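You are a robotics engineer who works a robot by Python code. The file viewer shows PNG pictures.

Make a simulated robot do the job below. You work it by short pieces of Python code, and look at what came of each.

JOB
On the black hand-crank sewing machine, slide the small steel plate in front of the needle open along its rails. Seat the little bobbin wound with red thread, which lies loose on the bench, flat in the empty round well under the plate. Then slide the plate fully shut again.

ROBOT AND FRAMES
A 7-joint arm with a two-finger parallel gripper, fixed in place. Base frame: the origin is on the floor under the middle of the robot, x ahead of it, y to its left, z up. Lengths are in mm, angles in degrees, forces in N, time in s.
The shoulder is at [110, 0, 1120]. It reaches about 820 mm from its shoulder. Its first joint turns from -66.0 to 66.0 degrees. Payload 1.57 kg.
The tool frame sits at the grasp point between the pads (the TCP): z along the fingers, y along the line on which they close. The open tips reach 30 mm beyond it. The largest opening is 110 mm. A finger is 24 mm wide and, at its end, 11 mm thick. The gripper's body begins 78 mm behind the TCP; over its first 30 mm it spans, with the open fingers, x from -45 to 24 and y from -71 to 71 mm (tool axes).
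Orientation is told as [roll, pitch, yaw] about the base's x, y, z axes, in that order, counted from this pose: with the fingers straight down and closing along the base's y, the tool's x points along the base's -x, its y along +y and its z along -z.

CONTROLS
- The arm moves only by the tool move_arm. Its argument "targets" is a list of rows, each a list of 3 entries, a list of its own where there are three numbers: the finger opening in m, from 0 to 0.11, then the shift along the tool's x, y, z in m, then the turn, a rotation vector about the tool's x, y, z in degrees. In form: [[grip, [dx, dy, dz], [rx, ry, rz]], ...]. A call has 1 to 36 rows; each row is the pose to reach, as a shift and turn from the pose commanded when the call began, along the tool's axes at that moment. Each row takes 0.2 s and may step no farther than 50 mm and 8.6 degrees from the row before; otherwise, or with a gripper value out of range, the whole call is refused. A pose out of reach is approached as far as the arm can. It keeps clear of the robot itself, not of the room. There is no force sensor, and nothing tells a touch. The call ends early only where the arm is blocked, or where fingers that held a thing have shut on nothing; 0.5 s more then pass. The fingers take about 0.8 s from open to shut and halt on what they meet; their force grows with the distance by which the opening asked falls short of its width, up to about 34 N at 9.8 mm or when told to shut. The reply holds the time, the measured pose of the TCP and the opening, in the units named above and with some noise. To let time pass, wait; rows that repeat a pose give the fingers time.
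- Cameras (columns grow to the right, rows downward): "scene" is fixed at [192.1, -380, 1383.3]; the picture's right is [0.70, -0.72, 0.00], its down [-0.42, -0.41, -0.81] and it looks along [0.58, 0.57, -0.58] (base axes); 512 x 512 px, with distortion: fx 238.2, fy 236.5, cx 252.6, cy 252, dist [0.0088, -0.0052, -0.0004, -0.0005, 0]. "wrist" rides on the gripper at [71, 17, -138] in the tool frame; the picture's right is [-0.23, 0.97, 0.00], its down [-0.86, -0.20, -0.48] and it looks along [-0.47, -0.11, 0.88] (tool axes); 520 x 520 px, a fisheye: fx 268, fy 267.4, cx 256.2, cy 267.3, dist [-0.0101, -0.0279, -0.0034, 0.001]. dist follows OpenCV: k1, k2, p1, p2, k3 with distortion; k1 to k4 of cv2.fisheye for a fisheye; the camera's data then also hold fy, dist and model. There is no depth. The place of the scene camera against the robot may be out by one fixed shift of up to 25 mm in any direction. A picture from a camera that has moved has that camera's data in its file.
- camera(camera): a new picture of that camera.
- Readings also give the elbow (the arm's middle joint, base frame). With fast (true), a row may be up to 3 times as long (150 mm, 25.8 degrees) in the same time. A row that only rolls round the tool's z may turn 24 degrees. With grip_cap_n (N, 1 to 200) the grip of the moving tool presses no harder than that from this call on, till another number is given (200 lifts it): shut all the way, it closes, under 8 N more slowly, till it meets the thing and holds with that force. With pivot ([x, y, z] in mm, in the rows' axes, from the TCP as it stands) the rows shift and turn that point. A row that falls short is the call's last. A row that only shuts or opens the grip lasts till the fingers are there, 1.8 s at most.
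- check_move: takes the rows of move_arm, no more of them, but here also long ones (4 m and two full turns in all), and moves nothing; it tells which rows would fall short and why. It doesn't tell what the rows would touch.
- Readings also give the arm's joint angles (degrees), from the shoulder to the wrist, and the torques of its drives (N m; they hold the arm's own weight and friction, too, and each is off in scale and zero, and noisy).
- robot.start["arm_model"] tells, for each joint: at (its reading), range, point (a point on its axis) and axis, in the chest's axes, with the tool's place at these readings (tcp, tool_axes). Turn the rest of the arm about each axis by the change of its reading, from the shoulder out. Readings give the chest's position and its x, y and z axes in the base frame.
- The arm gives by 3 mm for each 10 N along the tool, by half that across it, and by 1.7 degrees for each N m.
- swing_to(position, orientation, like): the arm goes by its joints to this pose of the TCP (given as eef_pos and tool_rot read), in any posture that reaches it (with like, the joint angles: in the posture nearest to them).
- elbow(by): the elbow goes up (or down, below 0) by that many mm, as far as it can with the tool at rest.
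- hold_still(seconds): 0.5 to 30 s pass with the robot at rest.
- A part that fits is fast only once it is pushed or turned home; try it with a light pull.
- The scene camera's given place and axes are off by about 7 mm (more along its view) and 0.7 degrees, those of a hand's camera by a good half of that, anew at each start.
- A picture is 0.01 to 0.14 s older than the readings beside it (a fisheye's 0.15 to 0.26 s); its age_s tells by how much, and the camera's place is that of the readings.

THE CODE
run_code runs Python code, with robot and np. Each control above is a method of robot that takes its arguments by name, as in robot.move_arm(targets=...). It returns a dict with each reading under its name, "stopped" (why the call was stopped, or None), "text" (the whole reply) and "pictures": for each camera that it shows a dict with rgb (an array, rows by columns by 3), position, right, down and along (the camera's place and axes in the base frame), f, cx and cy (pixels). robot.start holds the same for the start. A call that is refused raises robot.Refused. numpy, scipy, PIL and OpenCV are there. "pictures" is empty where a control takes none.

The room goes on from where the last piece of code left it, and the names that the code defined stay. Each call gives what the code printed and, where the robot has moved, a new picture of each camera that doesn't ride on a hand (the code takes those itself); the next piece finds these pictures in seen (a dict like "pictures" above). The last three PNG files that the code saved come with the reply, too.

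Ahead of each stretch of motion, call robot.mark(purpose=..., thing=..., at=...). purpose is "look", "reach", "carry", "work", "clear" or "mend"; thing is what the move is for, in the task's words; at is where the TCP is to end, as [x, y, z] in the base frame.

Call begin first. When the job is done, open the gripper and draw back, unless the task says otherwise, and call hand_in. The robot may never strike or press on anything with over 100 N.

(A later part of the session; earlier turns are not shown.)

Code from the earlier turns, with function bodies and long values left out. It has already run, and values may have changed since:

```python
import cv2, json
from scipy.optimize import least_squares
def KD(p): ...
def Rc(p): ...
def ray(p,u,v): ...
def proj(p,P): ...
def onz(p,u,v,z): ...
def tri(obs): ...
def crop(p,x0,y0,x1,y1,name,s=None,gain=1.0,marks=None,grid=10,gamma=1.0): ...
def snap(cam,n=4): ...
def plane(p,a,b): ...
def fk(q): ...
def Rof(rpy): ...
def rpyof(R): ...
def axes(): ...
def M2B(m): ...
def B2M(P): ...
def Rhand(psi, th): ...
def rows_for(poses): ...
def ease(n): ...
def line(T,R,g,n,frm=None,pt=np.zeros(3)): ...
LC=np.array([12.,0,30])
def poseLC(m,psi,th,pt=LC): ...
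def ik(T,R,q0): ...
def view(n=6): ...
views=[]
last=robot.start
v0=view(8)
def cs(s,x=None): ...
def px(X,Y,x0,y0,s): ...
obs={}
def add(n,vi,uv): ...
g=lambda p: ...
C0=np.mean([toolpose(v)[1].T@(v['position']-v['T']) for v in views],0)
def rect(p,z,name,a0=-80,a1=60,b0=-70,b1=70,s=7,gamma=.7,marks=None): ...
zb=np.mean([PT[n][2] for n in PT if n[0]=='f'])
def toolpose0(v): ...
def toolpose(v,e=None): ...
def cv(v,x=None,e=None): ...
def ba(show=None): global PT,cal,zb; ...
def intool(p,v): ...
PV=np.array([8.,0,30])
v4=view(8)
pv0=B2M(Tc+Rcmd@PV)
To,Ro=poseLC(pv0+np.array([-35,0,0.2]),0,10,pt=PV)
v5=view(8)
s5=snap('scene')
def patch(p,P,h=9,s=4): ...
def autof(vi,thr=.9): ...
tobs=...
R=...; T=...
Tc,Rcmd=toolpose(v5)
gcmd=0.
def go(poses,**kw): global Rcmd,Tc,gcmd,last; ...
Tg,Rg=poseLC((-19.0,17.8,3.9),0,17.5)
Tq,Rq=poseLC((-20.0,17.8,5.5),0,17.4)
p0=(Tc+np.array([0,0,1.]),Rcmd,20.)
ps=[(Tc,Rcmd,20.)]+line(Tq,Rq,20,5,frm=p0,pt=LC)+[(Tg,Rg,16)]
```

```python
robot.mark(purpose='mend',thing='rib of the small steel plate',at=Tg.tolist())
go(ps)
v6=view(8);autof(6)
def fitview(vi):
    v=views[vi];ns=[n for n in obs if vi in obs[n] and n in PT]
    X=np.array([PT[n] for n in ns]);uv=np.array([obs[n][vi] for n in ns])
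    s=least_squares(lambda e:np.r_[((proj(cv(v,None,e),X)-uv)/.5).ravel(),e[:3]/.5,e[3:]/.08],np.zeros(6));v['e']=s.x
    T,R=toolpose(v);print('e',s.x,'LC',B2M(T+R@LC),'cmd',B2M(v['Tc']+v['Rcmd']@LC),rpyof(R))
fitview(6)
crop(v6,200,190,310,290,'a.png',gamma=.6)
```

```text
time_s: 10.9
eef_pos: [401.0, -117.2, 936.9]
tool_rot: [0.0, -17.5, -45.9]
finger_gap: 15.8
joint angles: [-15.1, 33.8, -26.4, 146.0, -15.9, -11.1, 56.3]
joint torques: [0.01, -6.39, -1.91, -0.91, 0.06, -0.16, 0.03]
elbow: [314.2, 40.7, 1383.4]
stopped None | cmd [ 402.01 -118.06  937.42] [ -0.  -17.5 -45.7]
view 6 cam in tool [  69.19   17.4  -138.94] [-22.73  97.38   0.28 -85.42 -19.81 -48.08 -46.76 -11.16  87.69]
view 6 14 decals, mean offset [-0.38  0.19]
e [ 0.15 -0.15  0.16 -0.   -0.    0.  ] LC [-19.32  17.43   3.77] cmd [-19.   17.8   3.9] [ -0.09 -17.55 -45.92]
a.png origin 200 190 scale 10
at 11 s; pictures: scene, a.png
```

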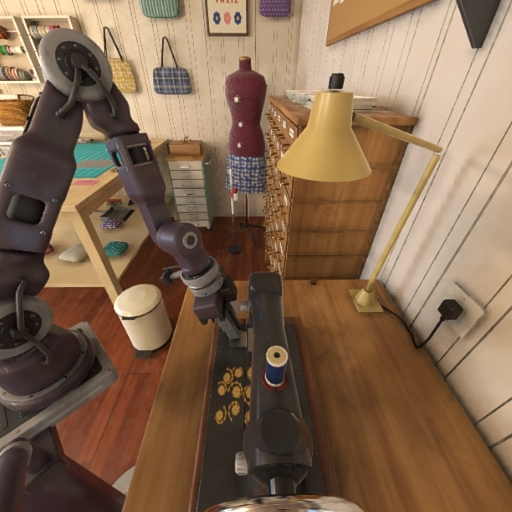

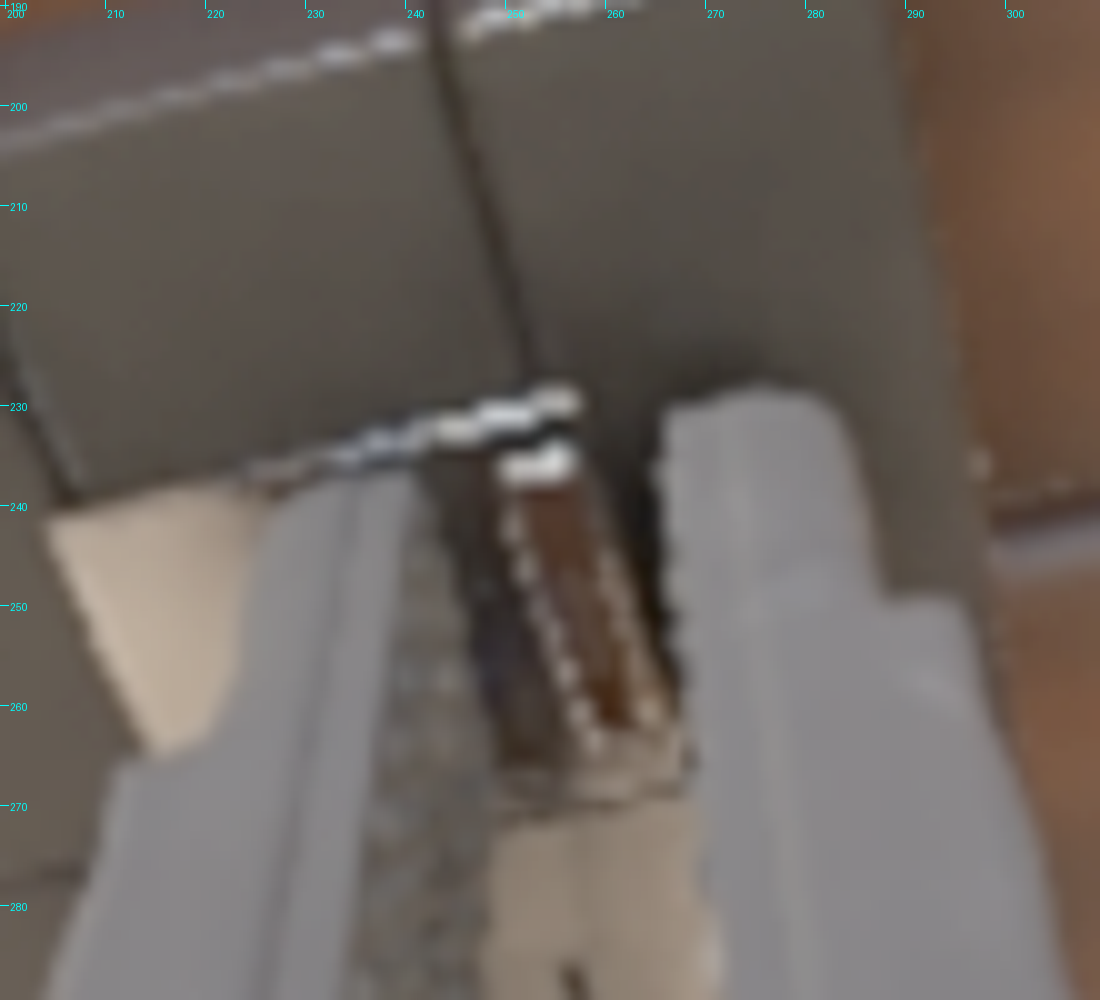

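```python
bdir=axes()[:,1];Tshut=Tc.copy();Rsl=Rcmd.copy()
robot.mark(purpose='work',thing='slide the small steel plate open',at=(Tshut+35*bdir).tolist())
go([(Tc,Rcmd,0)]+line(Tc+6*bdir,Rcmd,0,3,frm=(Tc,Rcmd,0)),grip_cap_n=14)
v7=view(8);autof(7);fitview(7);s7=snap('scene')
rect(cv(v7),2,'b.png')
rect(cs(s7),2,'c.png')
```

```text
time_s: 12.7
eef_pos: [401.4, -116.9, 936.9]
tool_rot: [-0.8, -17.5, -45.6]
finger_gap: 5.3
joint angles: [-16.2, 34.1, -26.9, 145.5, -15.4, -10.0, 56.4]
joint torques: [-3.41, -7.39, 2.15, -3.61, -0.51, -2.02, 0.21]
elbow: [315.3, 46.5, 1387.3]
stopped None | cmd [ 406.3  -113.87  937.42] [ -0.  -17.5 -45.7]
view 7 cam in tool [  70.18   17.64 -138.88] [-22.85  97.35   0.14 -85.35 -19.97 -48.14 -46.83 -11.12  87.65]
view 7 14 decals, mean offset [-0.5   0.38]
e [ 0.12 -0.3   0.23  0.   -0.   -0.  ] LC [-19.56  17.55   3.7 ] cmd [-19.   23.8   3.9] [ -0.84 -17.58 -45.66]
at 13 s; pictures: scene, b.png, c.png
```

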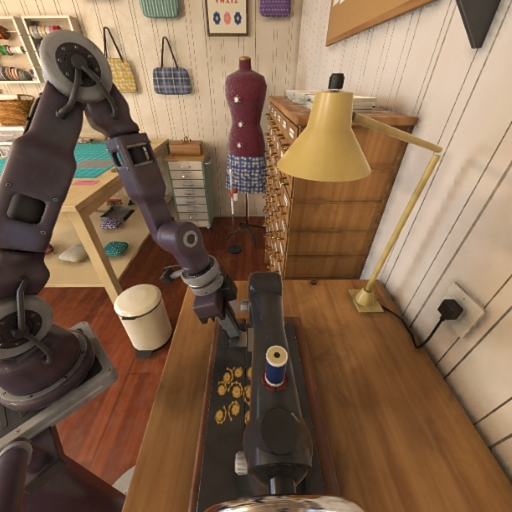

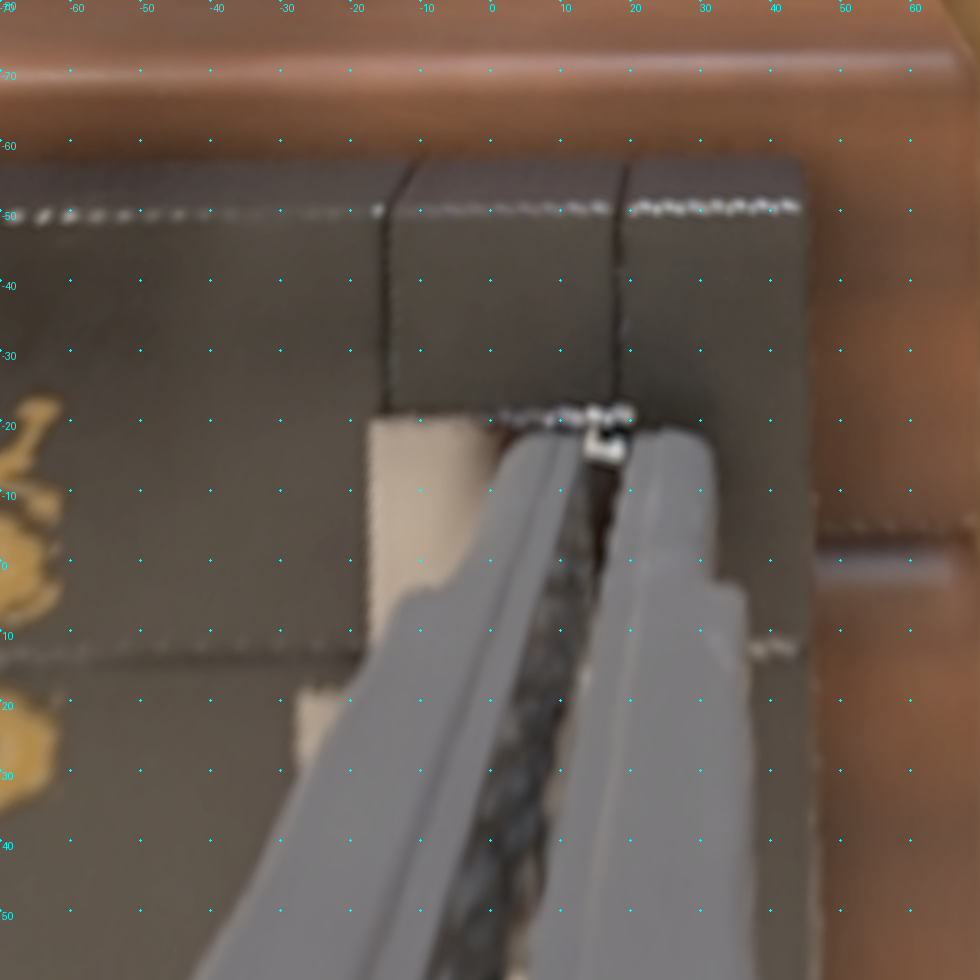

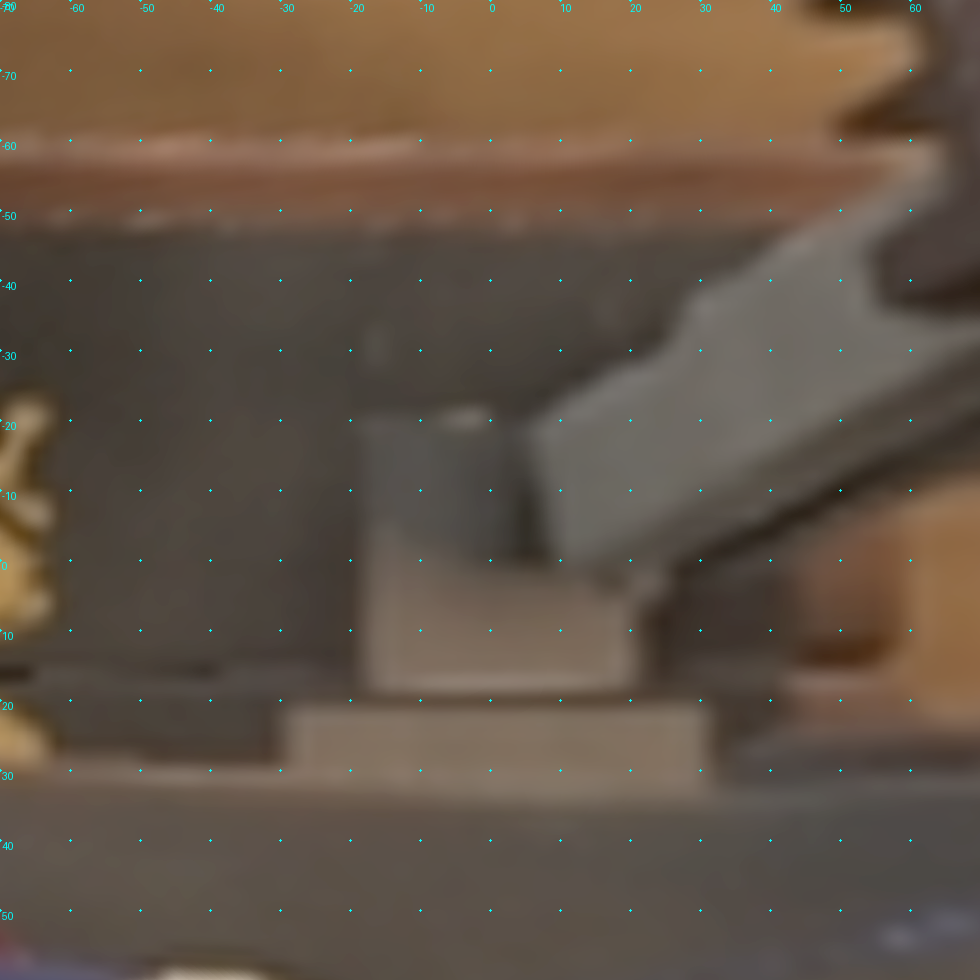

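```python
def jac(q,pt=LC):
    q=np.array(q,float);t,R,_=fk(q);P=t+R@pt;J=[]
    for i in range(7):
        d=np.zeros(7);d[i]=.01;t2,R2,_=fk(q+d);J.append((t2+R2@pt-P)/np.radians(.01)/1000)
    return np.array(J)
def force(tq0):
    F=np.linalg.lstsq(jac(last['joint angles']),np.array(last['joint torques'])-np.array(tq0),rcond=None)[0];return F@axes()
tq6=[0.01, -6.39, -1.91, -0.91, 0.06, -0.16, 0.03]
print('force on plate (a,b,z)',force(tq6))
for d,th,a in [(-6,17.5,-19),(-20,17.5,-19),(-38,17.5,-19),(-38,15,-19),(-38,12,-19)]:
    T,R=poseLC((a,17.8+d,3.9),0,th)
    print(d,th,ik(T,R,np.array(last['joint angles'])),robot.check_move(targets=rows_for(line(T,R,0,10,pt=PV)))['text'])
```

```text
force on plate (a,b,z) [-1.99 11.01 -3.57]
-6 17.5 (array([-13.85,  33.64, -26.38, 146.76, -16.5 , -11.94,  55.43]), np.float64(0.000750917608862078)) every row is in reach
-20 17.5 (array([ -9.16,  32.6 , -23.14, 147.  ,  -9.24, -11.86,  45.88]), np.float64(0.012827947638155009)) every row is in reach
-38 17.5 (array([ -2.21,  31.26, -18.48, 147.  ,   0.08, -11.71,  33.12]), np.float64(0.02929825416228407)) every row is in reach
-38 15 (array([ -1.47,  30.97, -19.82, 147.  , -14.07,  -9.7 ,  45.29]), np.float64(0.011913073873317935)) every row is in reach
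-38 12 (array([  3.21,  29.96, -16.67, 145.78, -25.36,  -5.83,  54.2 ]), np.float64(0.008843649314450499)) every row is in reach
at 13 s; pictures: scene
```

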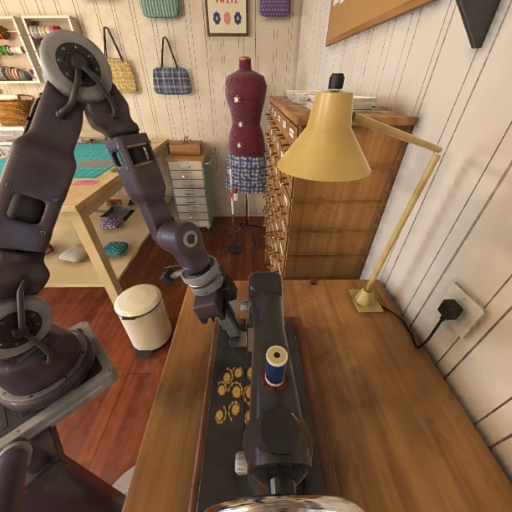

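```python
robot.mark(purpose='work',thing='slide the small steel plate open',at=(Tshut-36*bdir).tolist())
go(line(Tshut-7*bdir,Rsl,0,4))
print('force',force(tq6))
v8=view(8);autof(8);fitview(8);s8=snap('scene')
rect(cv(v8),2,'b.png')
```

```text
time_s: 13.8
eef_pos: [396.6, -123.4, 937.9]
tool_rot: [0.0, -17.7, -45.3]
finger_gap: 5.2
joint angles: [-13.9, 33.7, -26.6, 147.0, -16.4, -12.4, 55.0]
joint torques: [0.09, -5.99, -2.15, -0.73, 0.34, 0.12, 0.23]
elbow: [313.4, 38.2, 1388.8]
stopped None | cmd [ 397.   -122.95  937.42] [ -0.  -17.5 -45.7]
force [ 0.25 -0.74 -0.97]
view 8 cam in tool [  71.2    17.6  -139.34] [-22.87  97.36   0.07 -85.46 -20.04 -47.89 -46.61 -11.01  87.78]
view 8 14 decals, mean offset [ 0.72 -2.17]
e [ 0.95  0.85 -0.72  0.03 -0.04 -0.01] LC [-19.12  11.49   3.66] cmd [-19.   10.8   3.9] [  0.05 -17.71 -45.39]
at 14 s; pictures: scene, b.png
```

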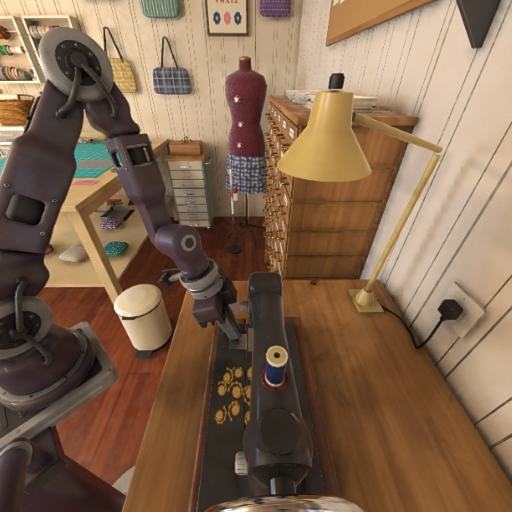

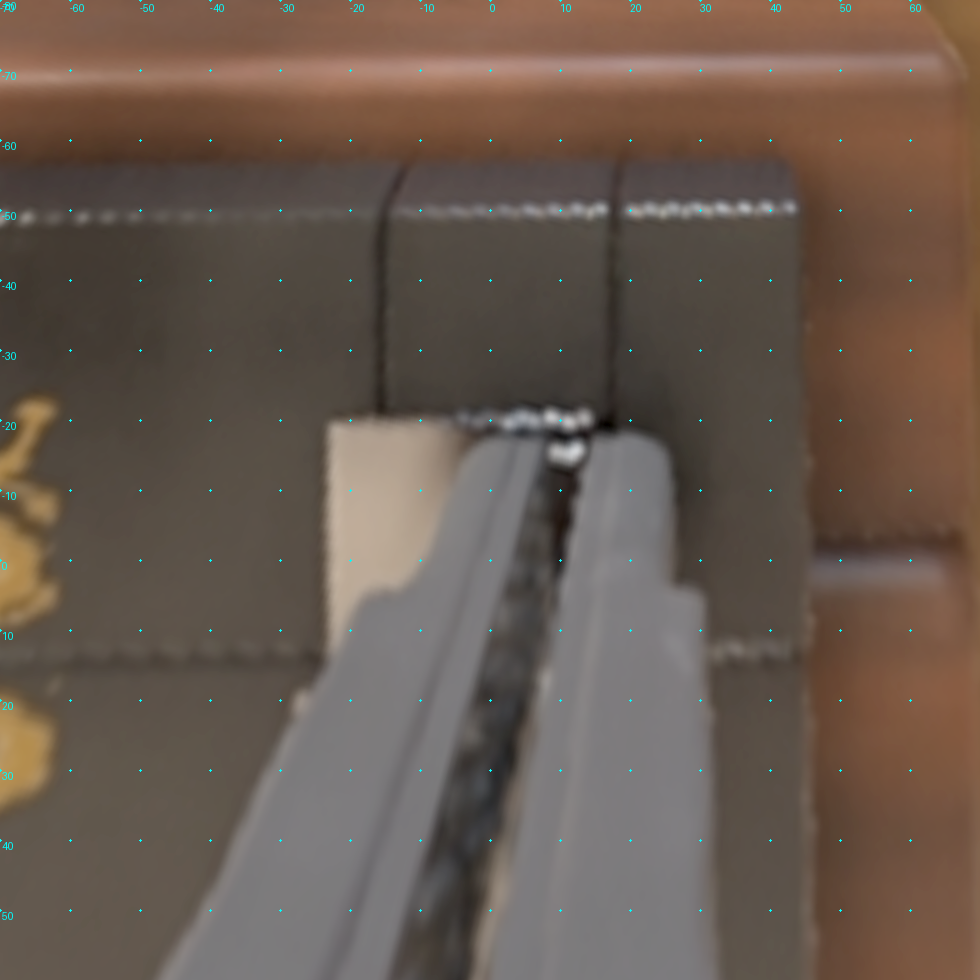

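```python
ps=line(Tshut-41*bdir,Rsl,0,8)
ck=robot.check_move(targets=rows_for(ps))['text'];print(ck)
if ck.startswith('every'):
    robot.mark(purpose='work',thing='slide the small steel plate open',at=ps[-1][0].tolist())
    go(ps)
    print('force',force(tq6))
    v9=view(8);autof(9);fitview(9);s9=snap('scene')
    crop(v9,200,190,330,300,'a.png',gamma=.6)
    rect(cv(v9),1,'b.png',gamma=.55)
    rect(cs(s9),1,'c.png')
```

```text
every row is in reach
time_s: 15.7
eef_pos: [373.0, -146.5, 936.6]
tool_rot: [0.1, -17.9, -45.4]
finger_gap: 5.2
joint angles: [-1.4, 31.2, -18.1, 147.5, 0.9, -12.6, 31.6]
joint torques: [-0.03, -5.61, -1.48, 0.25, 0.29, 0.46, 0.21]
elbow: [305.2, -5.7, 1395.5]
stopped None | cmd [ 372.66 -146.7   937.42] [ -0.  -17.5 -45.7]
force [-2.2  -0.32 -1.62]
view 9 cam in tool [  70.16   16.73 -139.28] [-22.76  97.37   0.07 -85.44 -19.94 -47.97 -46.71 -10.98  87.73]
view 9 14 decals, mean offset [ 0.08 -0.87]
e [ 0.58  0.83  0.11 -0.01 -0.   -0.01] LC [-18.63 -22.19   3.36] cmd [-19.  -23.2   3.9] [  0.07 -17.94 -45.44]
a.png origin 200 190 scale 8
at 16 s; pictures: scene, a.png, b.png, c.png
```

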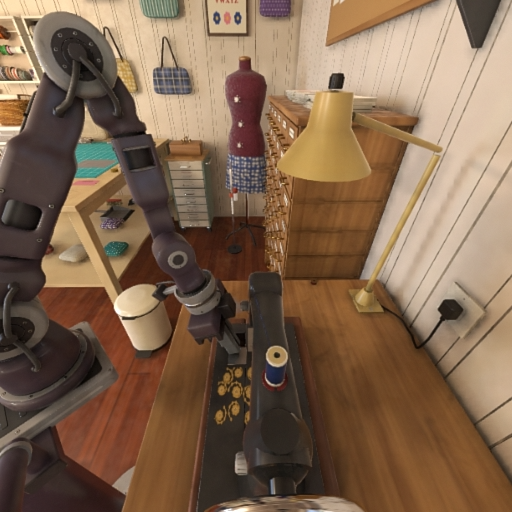

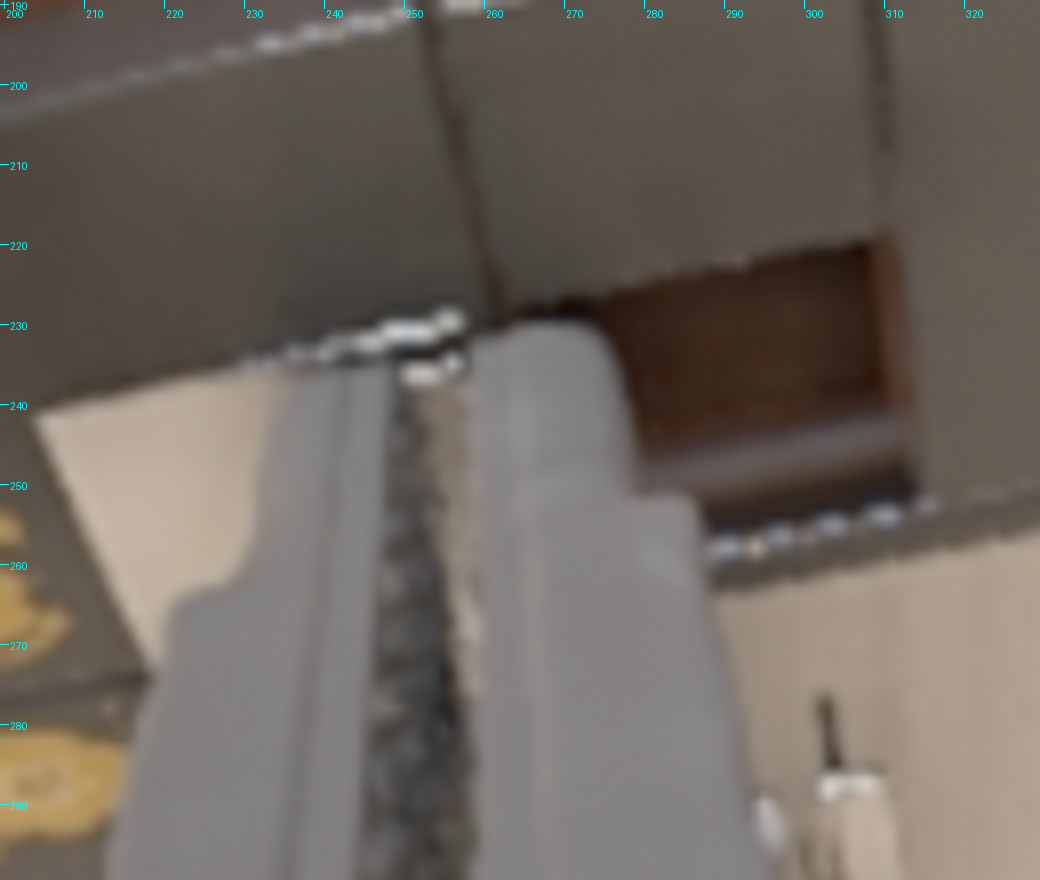

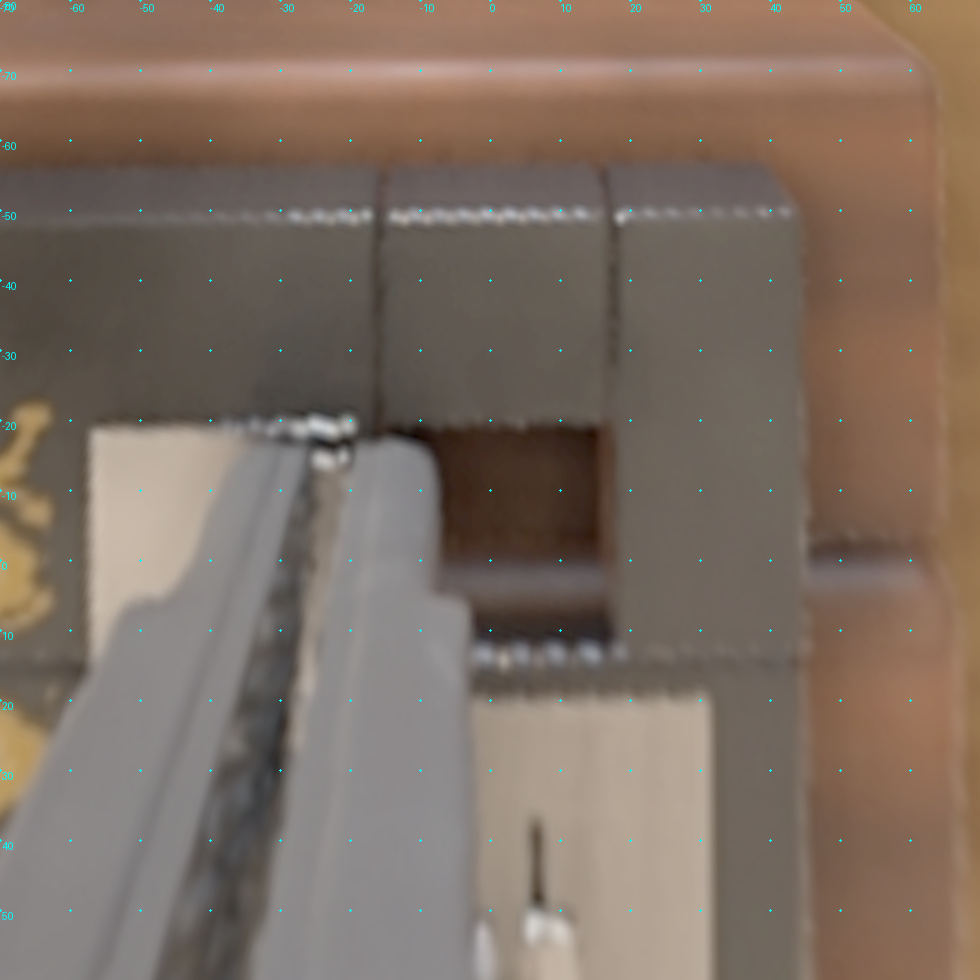

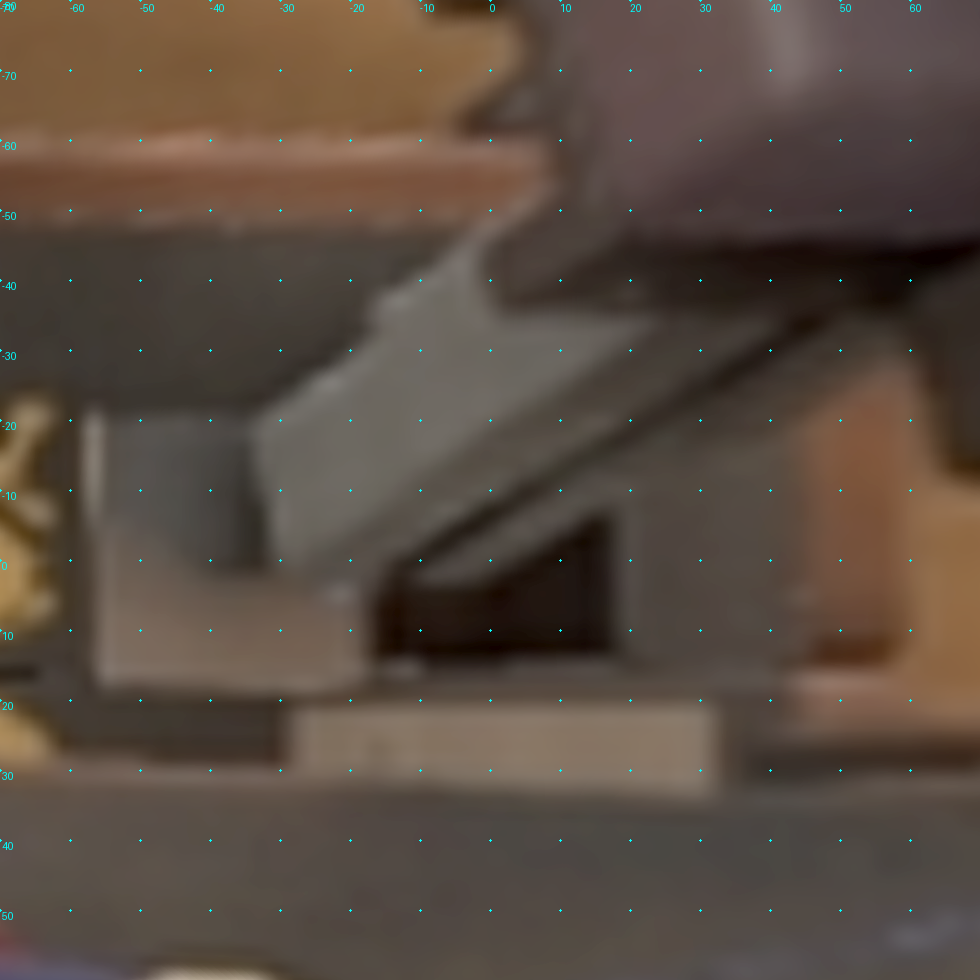

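```python
def snapf(cam,n):
    return np.mean([robot.camera(camera=cam)['pictures'][cam]['rgb'].astype(float) for i in range(n)],0)
w=dict(v9);w['rgb']=snapf('wrist',24)
crop(w,258,205,328,275,'a.png',gain=3.0,gamma=.9)
s=dict(s9);s['rgb']=snapf('scene',24)
crop(s,220,320,260,360,'b.png',gain=4,gamma=.8)
p=cv(v9)
for uv in [(298,256),(298,251),(298,246),(297,240),(295,230),(293,223)]:
    o,d=ray(p,*uv);om=B2M(o);dm=d@axes();print(uv,om+dm*(13-om[0])/dm[0])
print(om)
```

```text
a.png origin 258 205 scale 15
b.png origin 220 320 scale 27
(298, 256) [13.    5.1   0.97]
(298, 251) [13.    6.05 -4.28]
(298, 246) [13.    7.05 -9.73]
(297, 240) [ 13.     7.53 -16.78]
(295, 230) [ 13.     8.16 -29.46]
(293, 223) [ 13.     8.16 -39.2 ]
[-129.44   -6.42  141.69]
at 16 s; pictures: a.png, b.png
```

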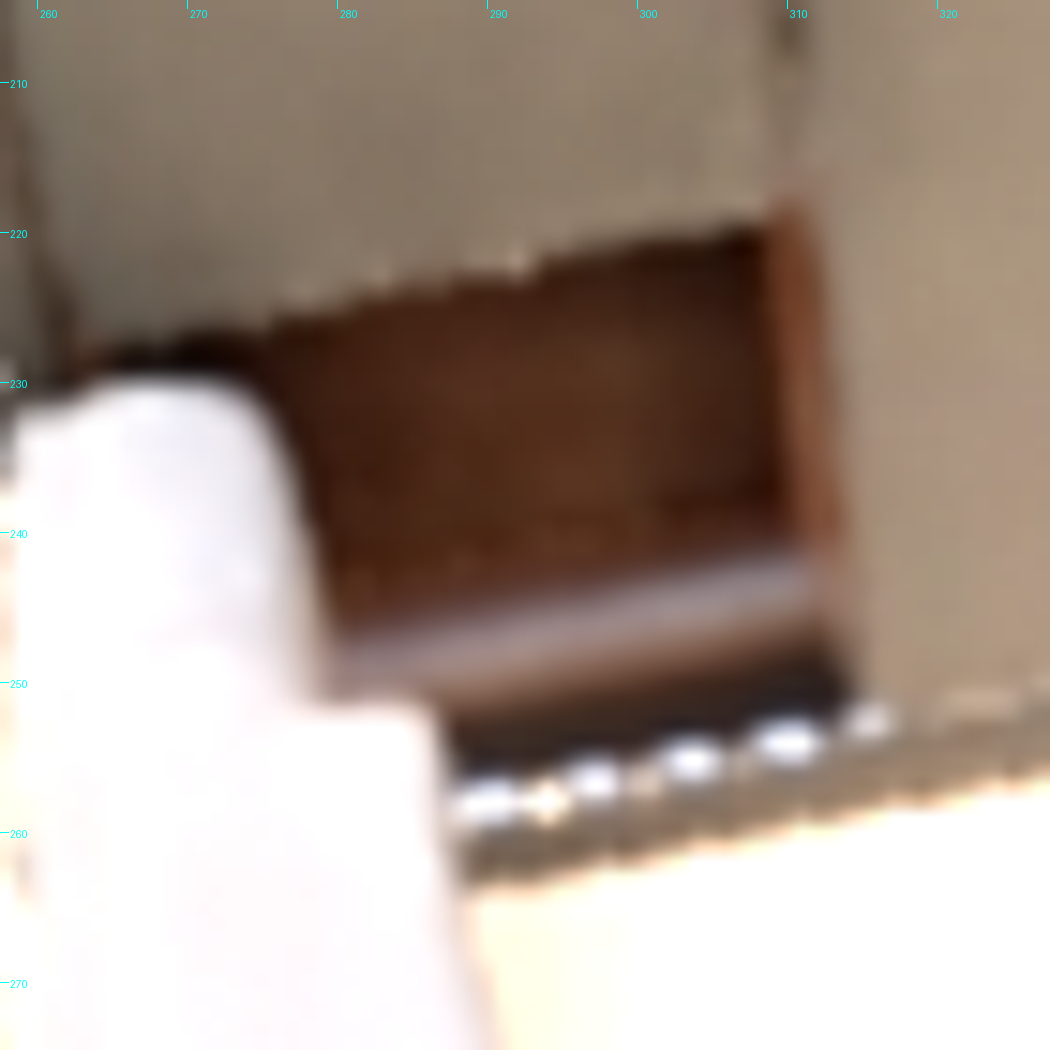

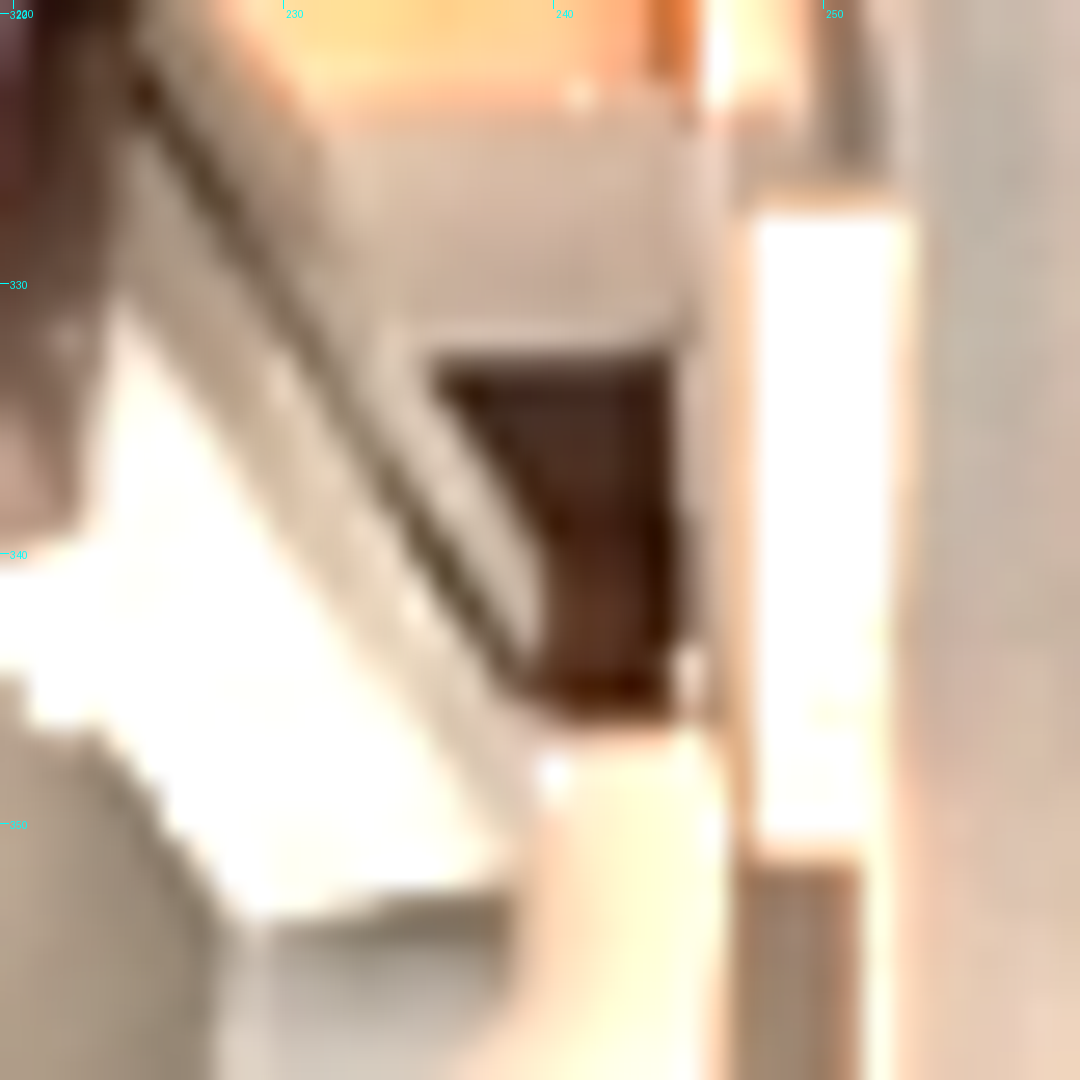

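```python
ps=line(Tshut-45*bdir,Rsl,0,2)
ck=robot.check_move(targets=rows_for(ps))['text'];print(ck)
if ck.startswith('every'):
    robot.mark(purpose='work',thing='slide the small steel plate open',at=ps[-1][0].tolist())
    go(ps)
    print('force',force(tq6))
    v10=view(8);autof(10,.8);fitview(10)
    rect(cv(v10),1,'b.png',gamma=.55)
    crop(v10,0,0,520,520,'a.png',s=2,grid=50)
```

```text
every row is in reach
time_s: 16.4
eef_pos: [370.0, -149.9, 936.7]
tool_rot: [0.0, -17.9, -45.4]
finger_gap: 5.2
joint angles: [1.1, 30.7, -16.0, 146.9, 5.6, -12.0, 25.9]
joint torques: [0.44, -5.68, -1.23, 0.69, 0.33, 0.74, 0.22]
elbow: [302.9, -12.4, 1397.1]
stopped None | cmd [ 369.8  -149.49  937.42] [ -0.  -17.5 -45.7]
force [-3.18 -0.73 -0.83]
view 10 cam in tool [  70.18   16.7  -141.31] [-22.76  97.38  -0.16 -85.45 -20.05 -47.91 -46.69 -10.76  87.78]
view 10 14 decals, mean offset [ 0.89 -1.92]
e [ 0.77  1.68 -0.19  0.02 -0.01  0.  ] LC [-19.11 -25.84   4.1 ] cmd [-19.  -27.2   3.9] [  0.07 -17.92 -45.43]
a.png origin 0 0 scale 2
at 16 s; pictures: scene, b.png, a.png
```

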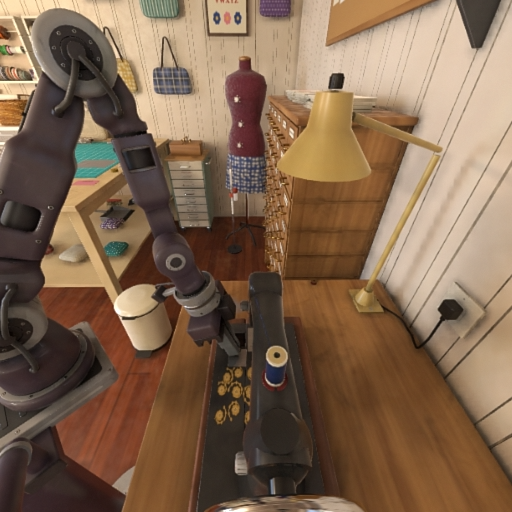

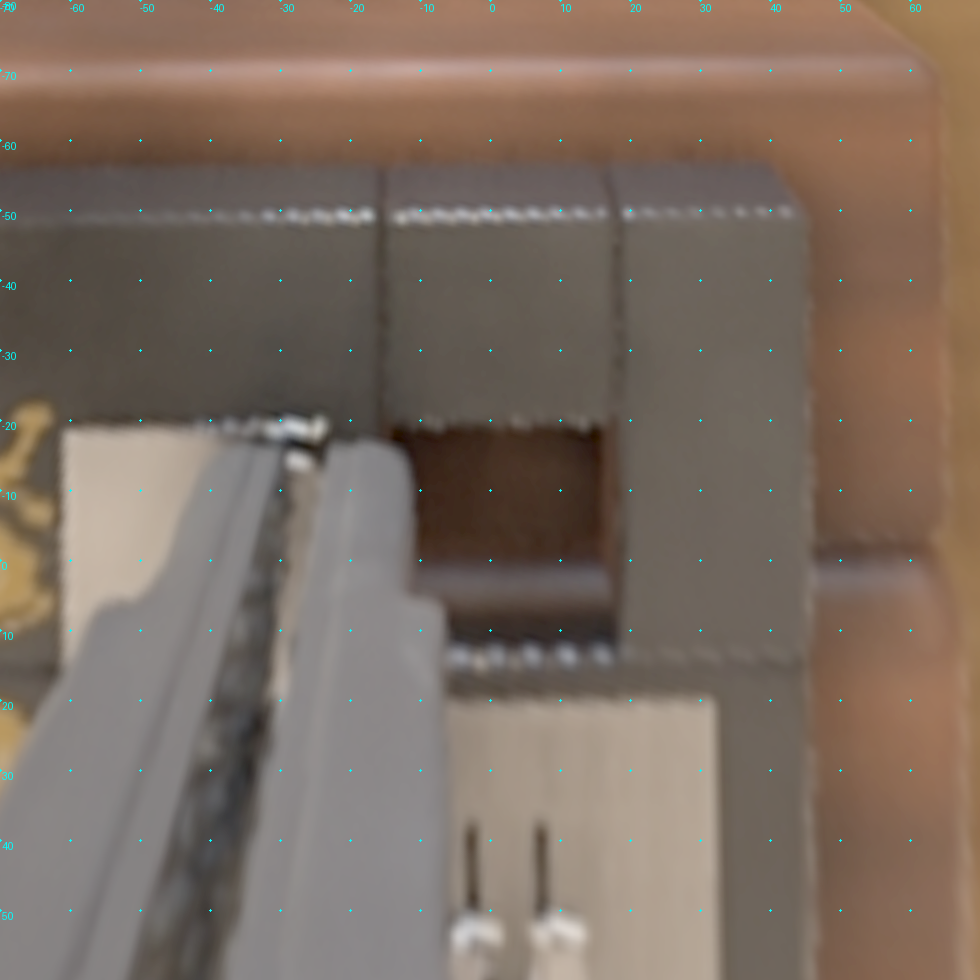

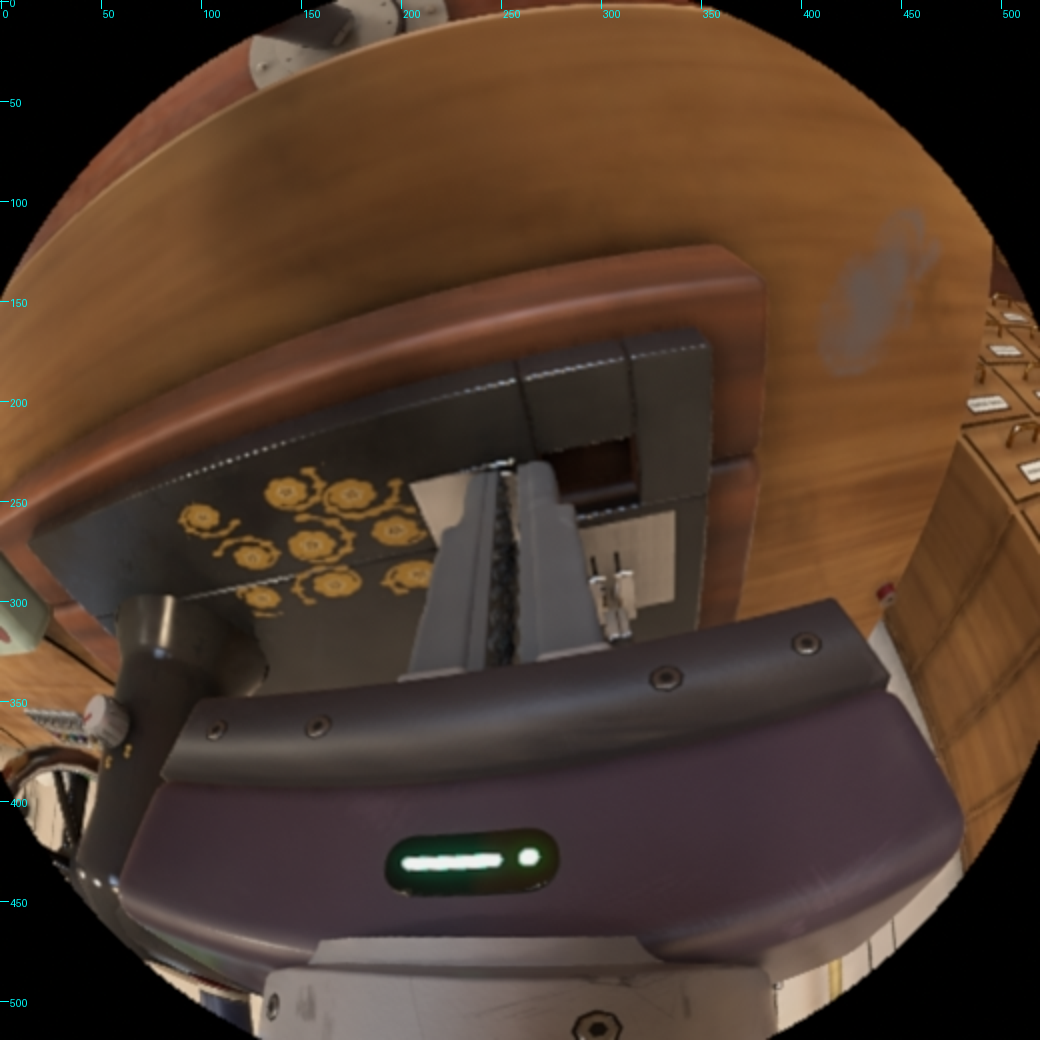

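```python
p=cv(v0)
for uv in [(104,253),(110,258),(99,286),(93,283),(103,254),(76,276),(72,300)]:
    o,d=ray(p,*uv);om=B2M(o);dm=d@axes();print(uv,[om+dm*(b-om[1])/dm[1] for b in (30,45)])
crop(v10,420,275,465,320,'a.png',gamma=.8)
def boxpts(x0,x1,y0,y1,z0,z1,st=8):
    g=[np.linspace(a,b,max(2,int((b-a)/st)+2)) for a,b in((x0,x1),(y0,y1),(z0,z1))]
    P=np.stack(np.meshgrid(*g),-1).reshape(-1,3)
    m=(P[:,0]==x0)|(P[:,0]==x1)|(P[:,1]==y0)|(P[:,1]==y1)|(P[:,2]==z0)|(P[:,2]==z1);return P[m]
BODY=np.vstack([boxpts(-24,24,-71,71,-135,-78),boxpts(-45,-24,-20,35,-135,-80),boxpts(-38,38,-38,38,-280,-135),boxpts(50,95,-5,40,-175,-125)])
def fingers(g):
    return np.vstack([boxpts(-12,12,g/2,g/2+11,0,30,3),boxpts(-12,12,-g/2-11,-g/2,0,30,3),boxpts(-13,13,g/2,g/2+16,-78,0),boxpts(-13,13,-g/2-16,-g/2,-78,0)])
OB={'head':((22,-32,45),(90,32,205)),'lever':((30,32,40),(110,55,170)),'knob':((6.5,-10,105),(23,13,128)),'marm':((22,-330,125),(85,0,205)),'foot':((34,-8,0),(70,15,50)),
    'bed':((-50,-330,-14),(130,46,1)),'base':((-70,-360,-62),(150,70,-12)),'bench':((-175,-800,-100),(420,264,-61)),'shade':((50,-40,355),(240,150,520)),'lampbase':((290,110,-62),(400,220,400)),'cab':((120,360,-900),(520,1200,460))}
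def clear(poses,skip=()):
    res={}
    for i,(T,R,g) in enumerate(poses):
        for nm,pts in(('body',BODY),('fing',fingers(g))):
            P=B2M(T+pts@R.T)
            for k,(lo,hi) in OB.items():
                d=np.linalg.norm(np.maximum(0,np.maximum(np.array(lo)-P,P-np.array(hi))),axis=1).min()
                if d<res.get((nm,k),(1e9,))[0]: res[(nm,k)]=(round(float(d),1),i)
    print({k:v for k,v in res.items() if v[0]<50})
from scipy.interpolate import PchipInterpolator
def spline(W,n,pt=LC):
    # W rows: a,b,h,psi,theta,gap
    W=np.array(W,float);d=np.linalg.norm(np.diff(W[:,:3],axis=0),axis=1)+2*np.linalg.norm(np.diff(W[:,3:5],axis=0),axis=1)+8
    s=np.r_[0,np.cumsum(d)];s/=s[-1];out=[]
    for w in PchipInterpolator(s,W)(ease(n)):
        T,R=poseLC(w[:3],w[3],w[4],pt);out.append((T,R,w[5]))
    return out
W=[(-19,-32,3.9,0,17.5,20),(-21,-29,22,0,17,22),(-35,30,60,-4,16,30),(-20,115,90,-18,19,38),(55,165,100,-34,24,42)]
ps=spline(W,14);clear(ps)
print(robot.check_move(targets=rows_for(ps))['text'])
T,R,_=ps[-1];print('cam',B2M(T+R@C0))
```

```text
(104, 253) [array([ 40.39,  30.  , 100.59]), array([  6.33,  45.  , 144.09])]
(110, 258) [array([72.  , 30.  , 63.31]), array([ 33.37,  45.  , 112.21])]
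(99, 286) [array([124.41,  30.  ,  77.99]), array([ 78.19,  45.  , 124.76])]
(93, 283) [array([ 91.68,  30.  , 112.38]), array([ 50.2 ,  45.  , 154.17])]
(103, 254) [array([ 40.47,  30.  , 103.64]), array([  6.4 ,  45.  , 146.69])]
(76, 276) [array([ 29.18,  30.  , 180.81]), array([ -3.26,  45.  , 212.7 ])]
(72, 300) [array([ 71.58,  30.  , 180.39]), array([ 33.01,  45.  , 212.34])]
a.png origin 420 275 scale 24
{('body', 'head'): (20.0, 0), ('body', 'lever'): (29.2, 11), ('body', 'knob'): (8.0, 0), ('body', 'marm'): (20.0, 0), ('body', 'shade'): (21.1, 13), ('fing', 'head'): (23.7, 1), ('fing', 'lever'): (31.6, 6), ('fing', 'knob'): (23.9, 5), ('fing', 'marm'): (45.6, 4), ('fing', 'foot'): (30.9, 0), ('fing', 'bed'): (11.7, 0), ('fing', 'base'): (24.7, 0)}
every row is in reach
cam [-56.06 110.96 230.7 ]
at 16 s; pictures: scene, a.png
```

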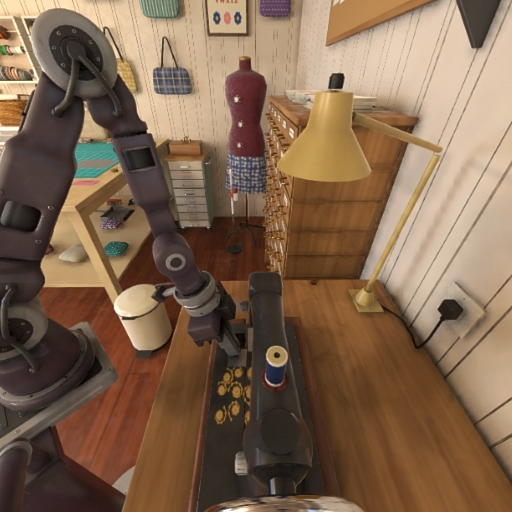

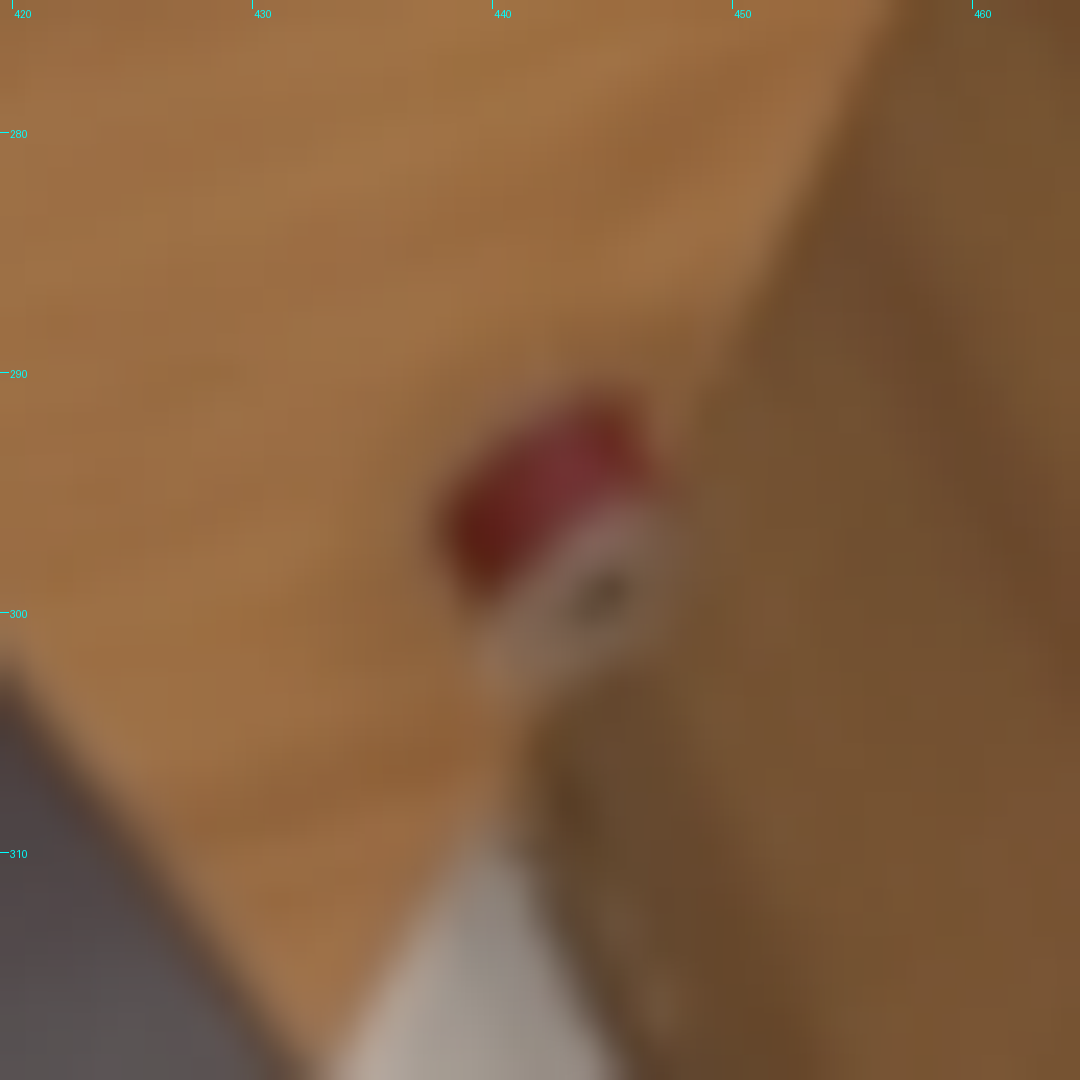

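```python
add('bob',10,px(603,592,420,275,24))
ps1=line(Tshut-50*bdir,Rsl,0,2)
W=[(-19,-32.2,3.9,0,17.5,20),(-20,-31.5,20,0,17,20),(-30,0,62,-1,13,24),(-35,58,98,-5,9,30)]
ps2=[(ps1[-1][0],Rsl,20)]+spline(W,8);clear(ps2)
ck=robot.check_move(targets=rows_for(ps1+ps2))['text'];print(ck)
if ck.startswith('every'):
    robot.mark(purpose='work',thing='slide the small steel plate open',at=ps1[-1][0].tolist())
    go(ps1);print('force',force(tq6))
    robot.mark(purpose='clear',thing='small steel plate',at=ps2[-1][0].tolist())
    go(ps2)
    v11=view(16);autof(11,.8);fitview(11);s11=snap('scene',16)
    crop(v11,0,0,520,520,'a.png',s=2,grid=50)
    rect(cv(v11),1,'b.png',a0=-40,a1=40,b0=-70,b1=40,s=10,gamma=.55)
    rect(cs(s11),1,'c.png',a0=-40,a1=40,b0=-70,b1=40,s=10,gamma=.55)
```

```text
{('body', 'head'): (18.7, 7), ('body', 'lever'): (31.6, 4), ('body', 'knob'): (4.2, 0), ('body', 'marm'): (19.7, 1), ('fing', 'head'): (22.6, 2), ('fing', 'lever'): (38.2, 4), ('fing', 'knob'): (17.9, 6), ('fing', 'marm'): (35.8, 6), ('fing', 'foot'): (30.3, 0), ('fing', 'bed'): (2.9, 0), ('fing', 'base'): (15.9, 0)}
every row is in reach
time_s: 17.1
eef_pos: [369.7, -150.3, 936.8]
tool_rot: [0.8, -17.9, -45.4]
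finger_gap: 5.2
joint angles: [3.0, 30.3, -14.6, 147.3, 4.8, -12.7, 25.9]
joint torques: [4.14, -4.16, -4.98, 3.11, 0.98, 1.52, 0.1]
elbow: [303.4, -17.5, 1397.5]
stopped None | cmd [ 366.22 -152.98  937.42] [ -0.  -17.5 -45.7]
force [ -1.43 -12.19  -1.4 ]
time_s: 19.7
eef_pos: [422.6, -80.3, 1030.8]
tool_rot: [-0.2, -9.3, -40.7]
finger_gap: 30.2
joint angles: [-17.2, 17.2, -23.2, 126.0, 2.1, 30.6, 34.4]
joint torques: [0.71, -5.32, -0.65, -2.59, -0.34, -0.18, 0.01]
elbow: [230.0, 27.9, 1435.1]
stopped None | cmd [ 423.34  -81.47 1030.81] [ -0.   -9.  -40.7]
view 11 cam in tool [  70.22   16.77 -138.93] [-22.99  97.33  -0.16 -85.37 -20.25 -47.97 -46.72 -10.89  87.74]
view 11 14 decals, mean offset [0.81 1.33]
e [-1.03 -0.14  0.17 -0.01  0.06 -0.07] LC [-36.51  57.09  98.11] cmd [-35.  58.  98.] [ -0.2   -9.31 -40.86]
a.png origin 0 0 scale 2
at 20 s; pictures: scene, a.png, b.png, c.png
```

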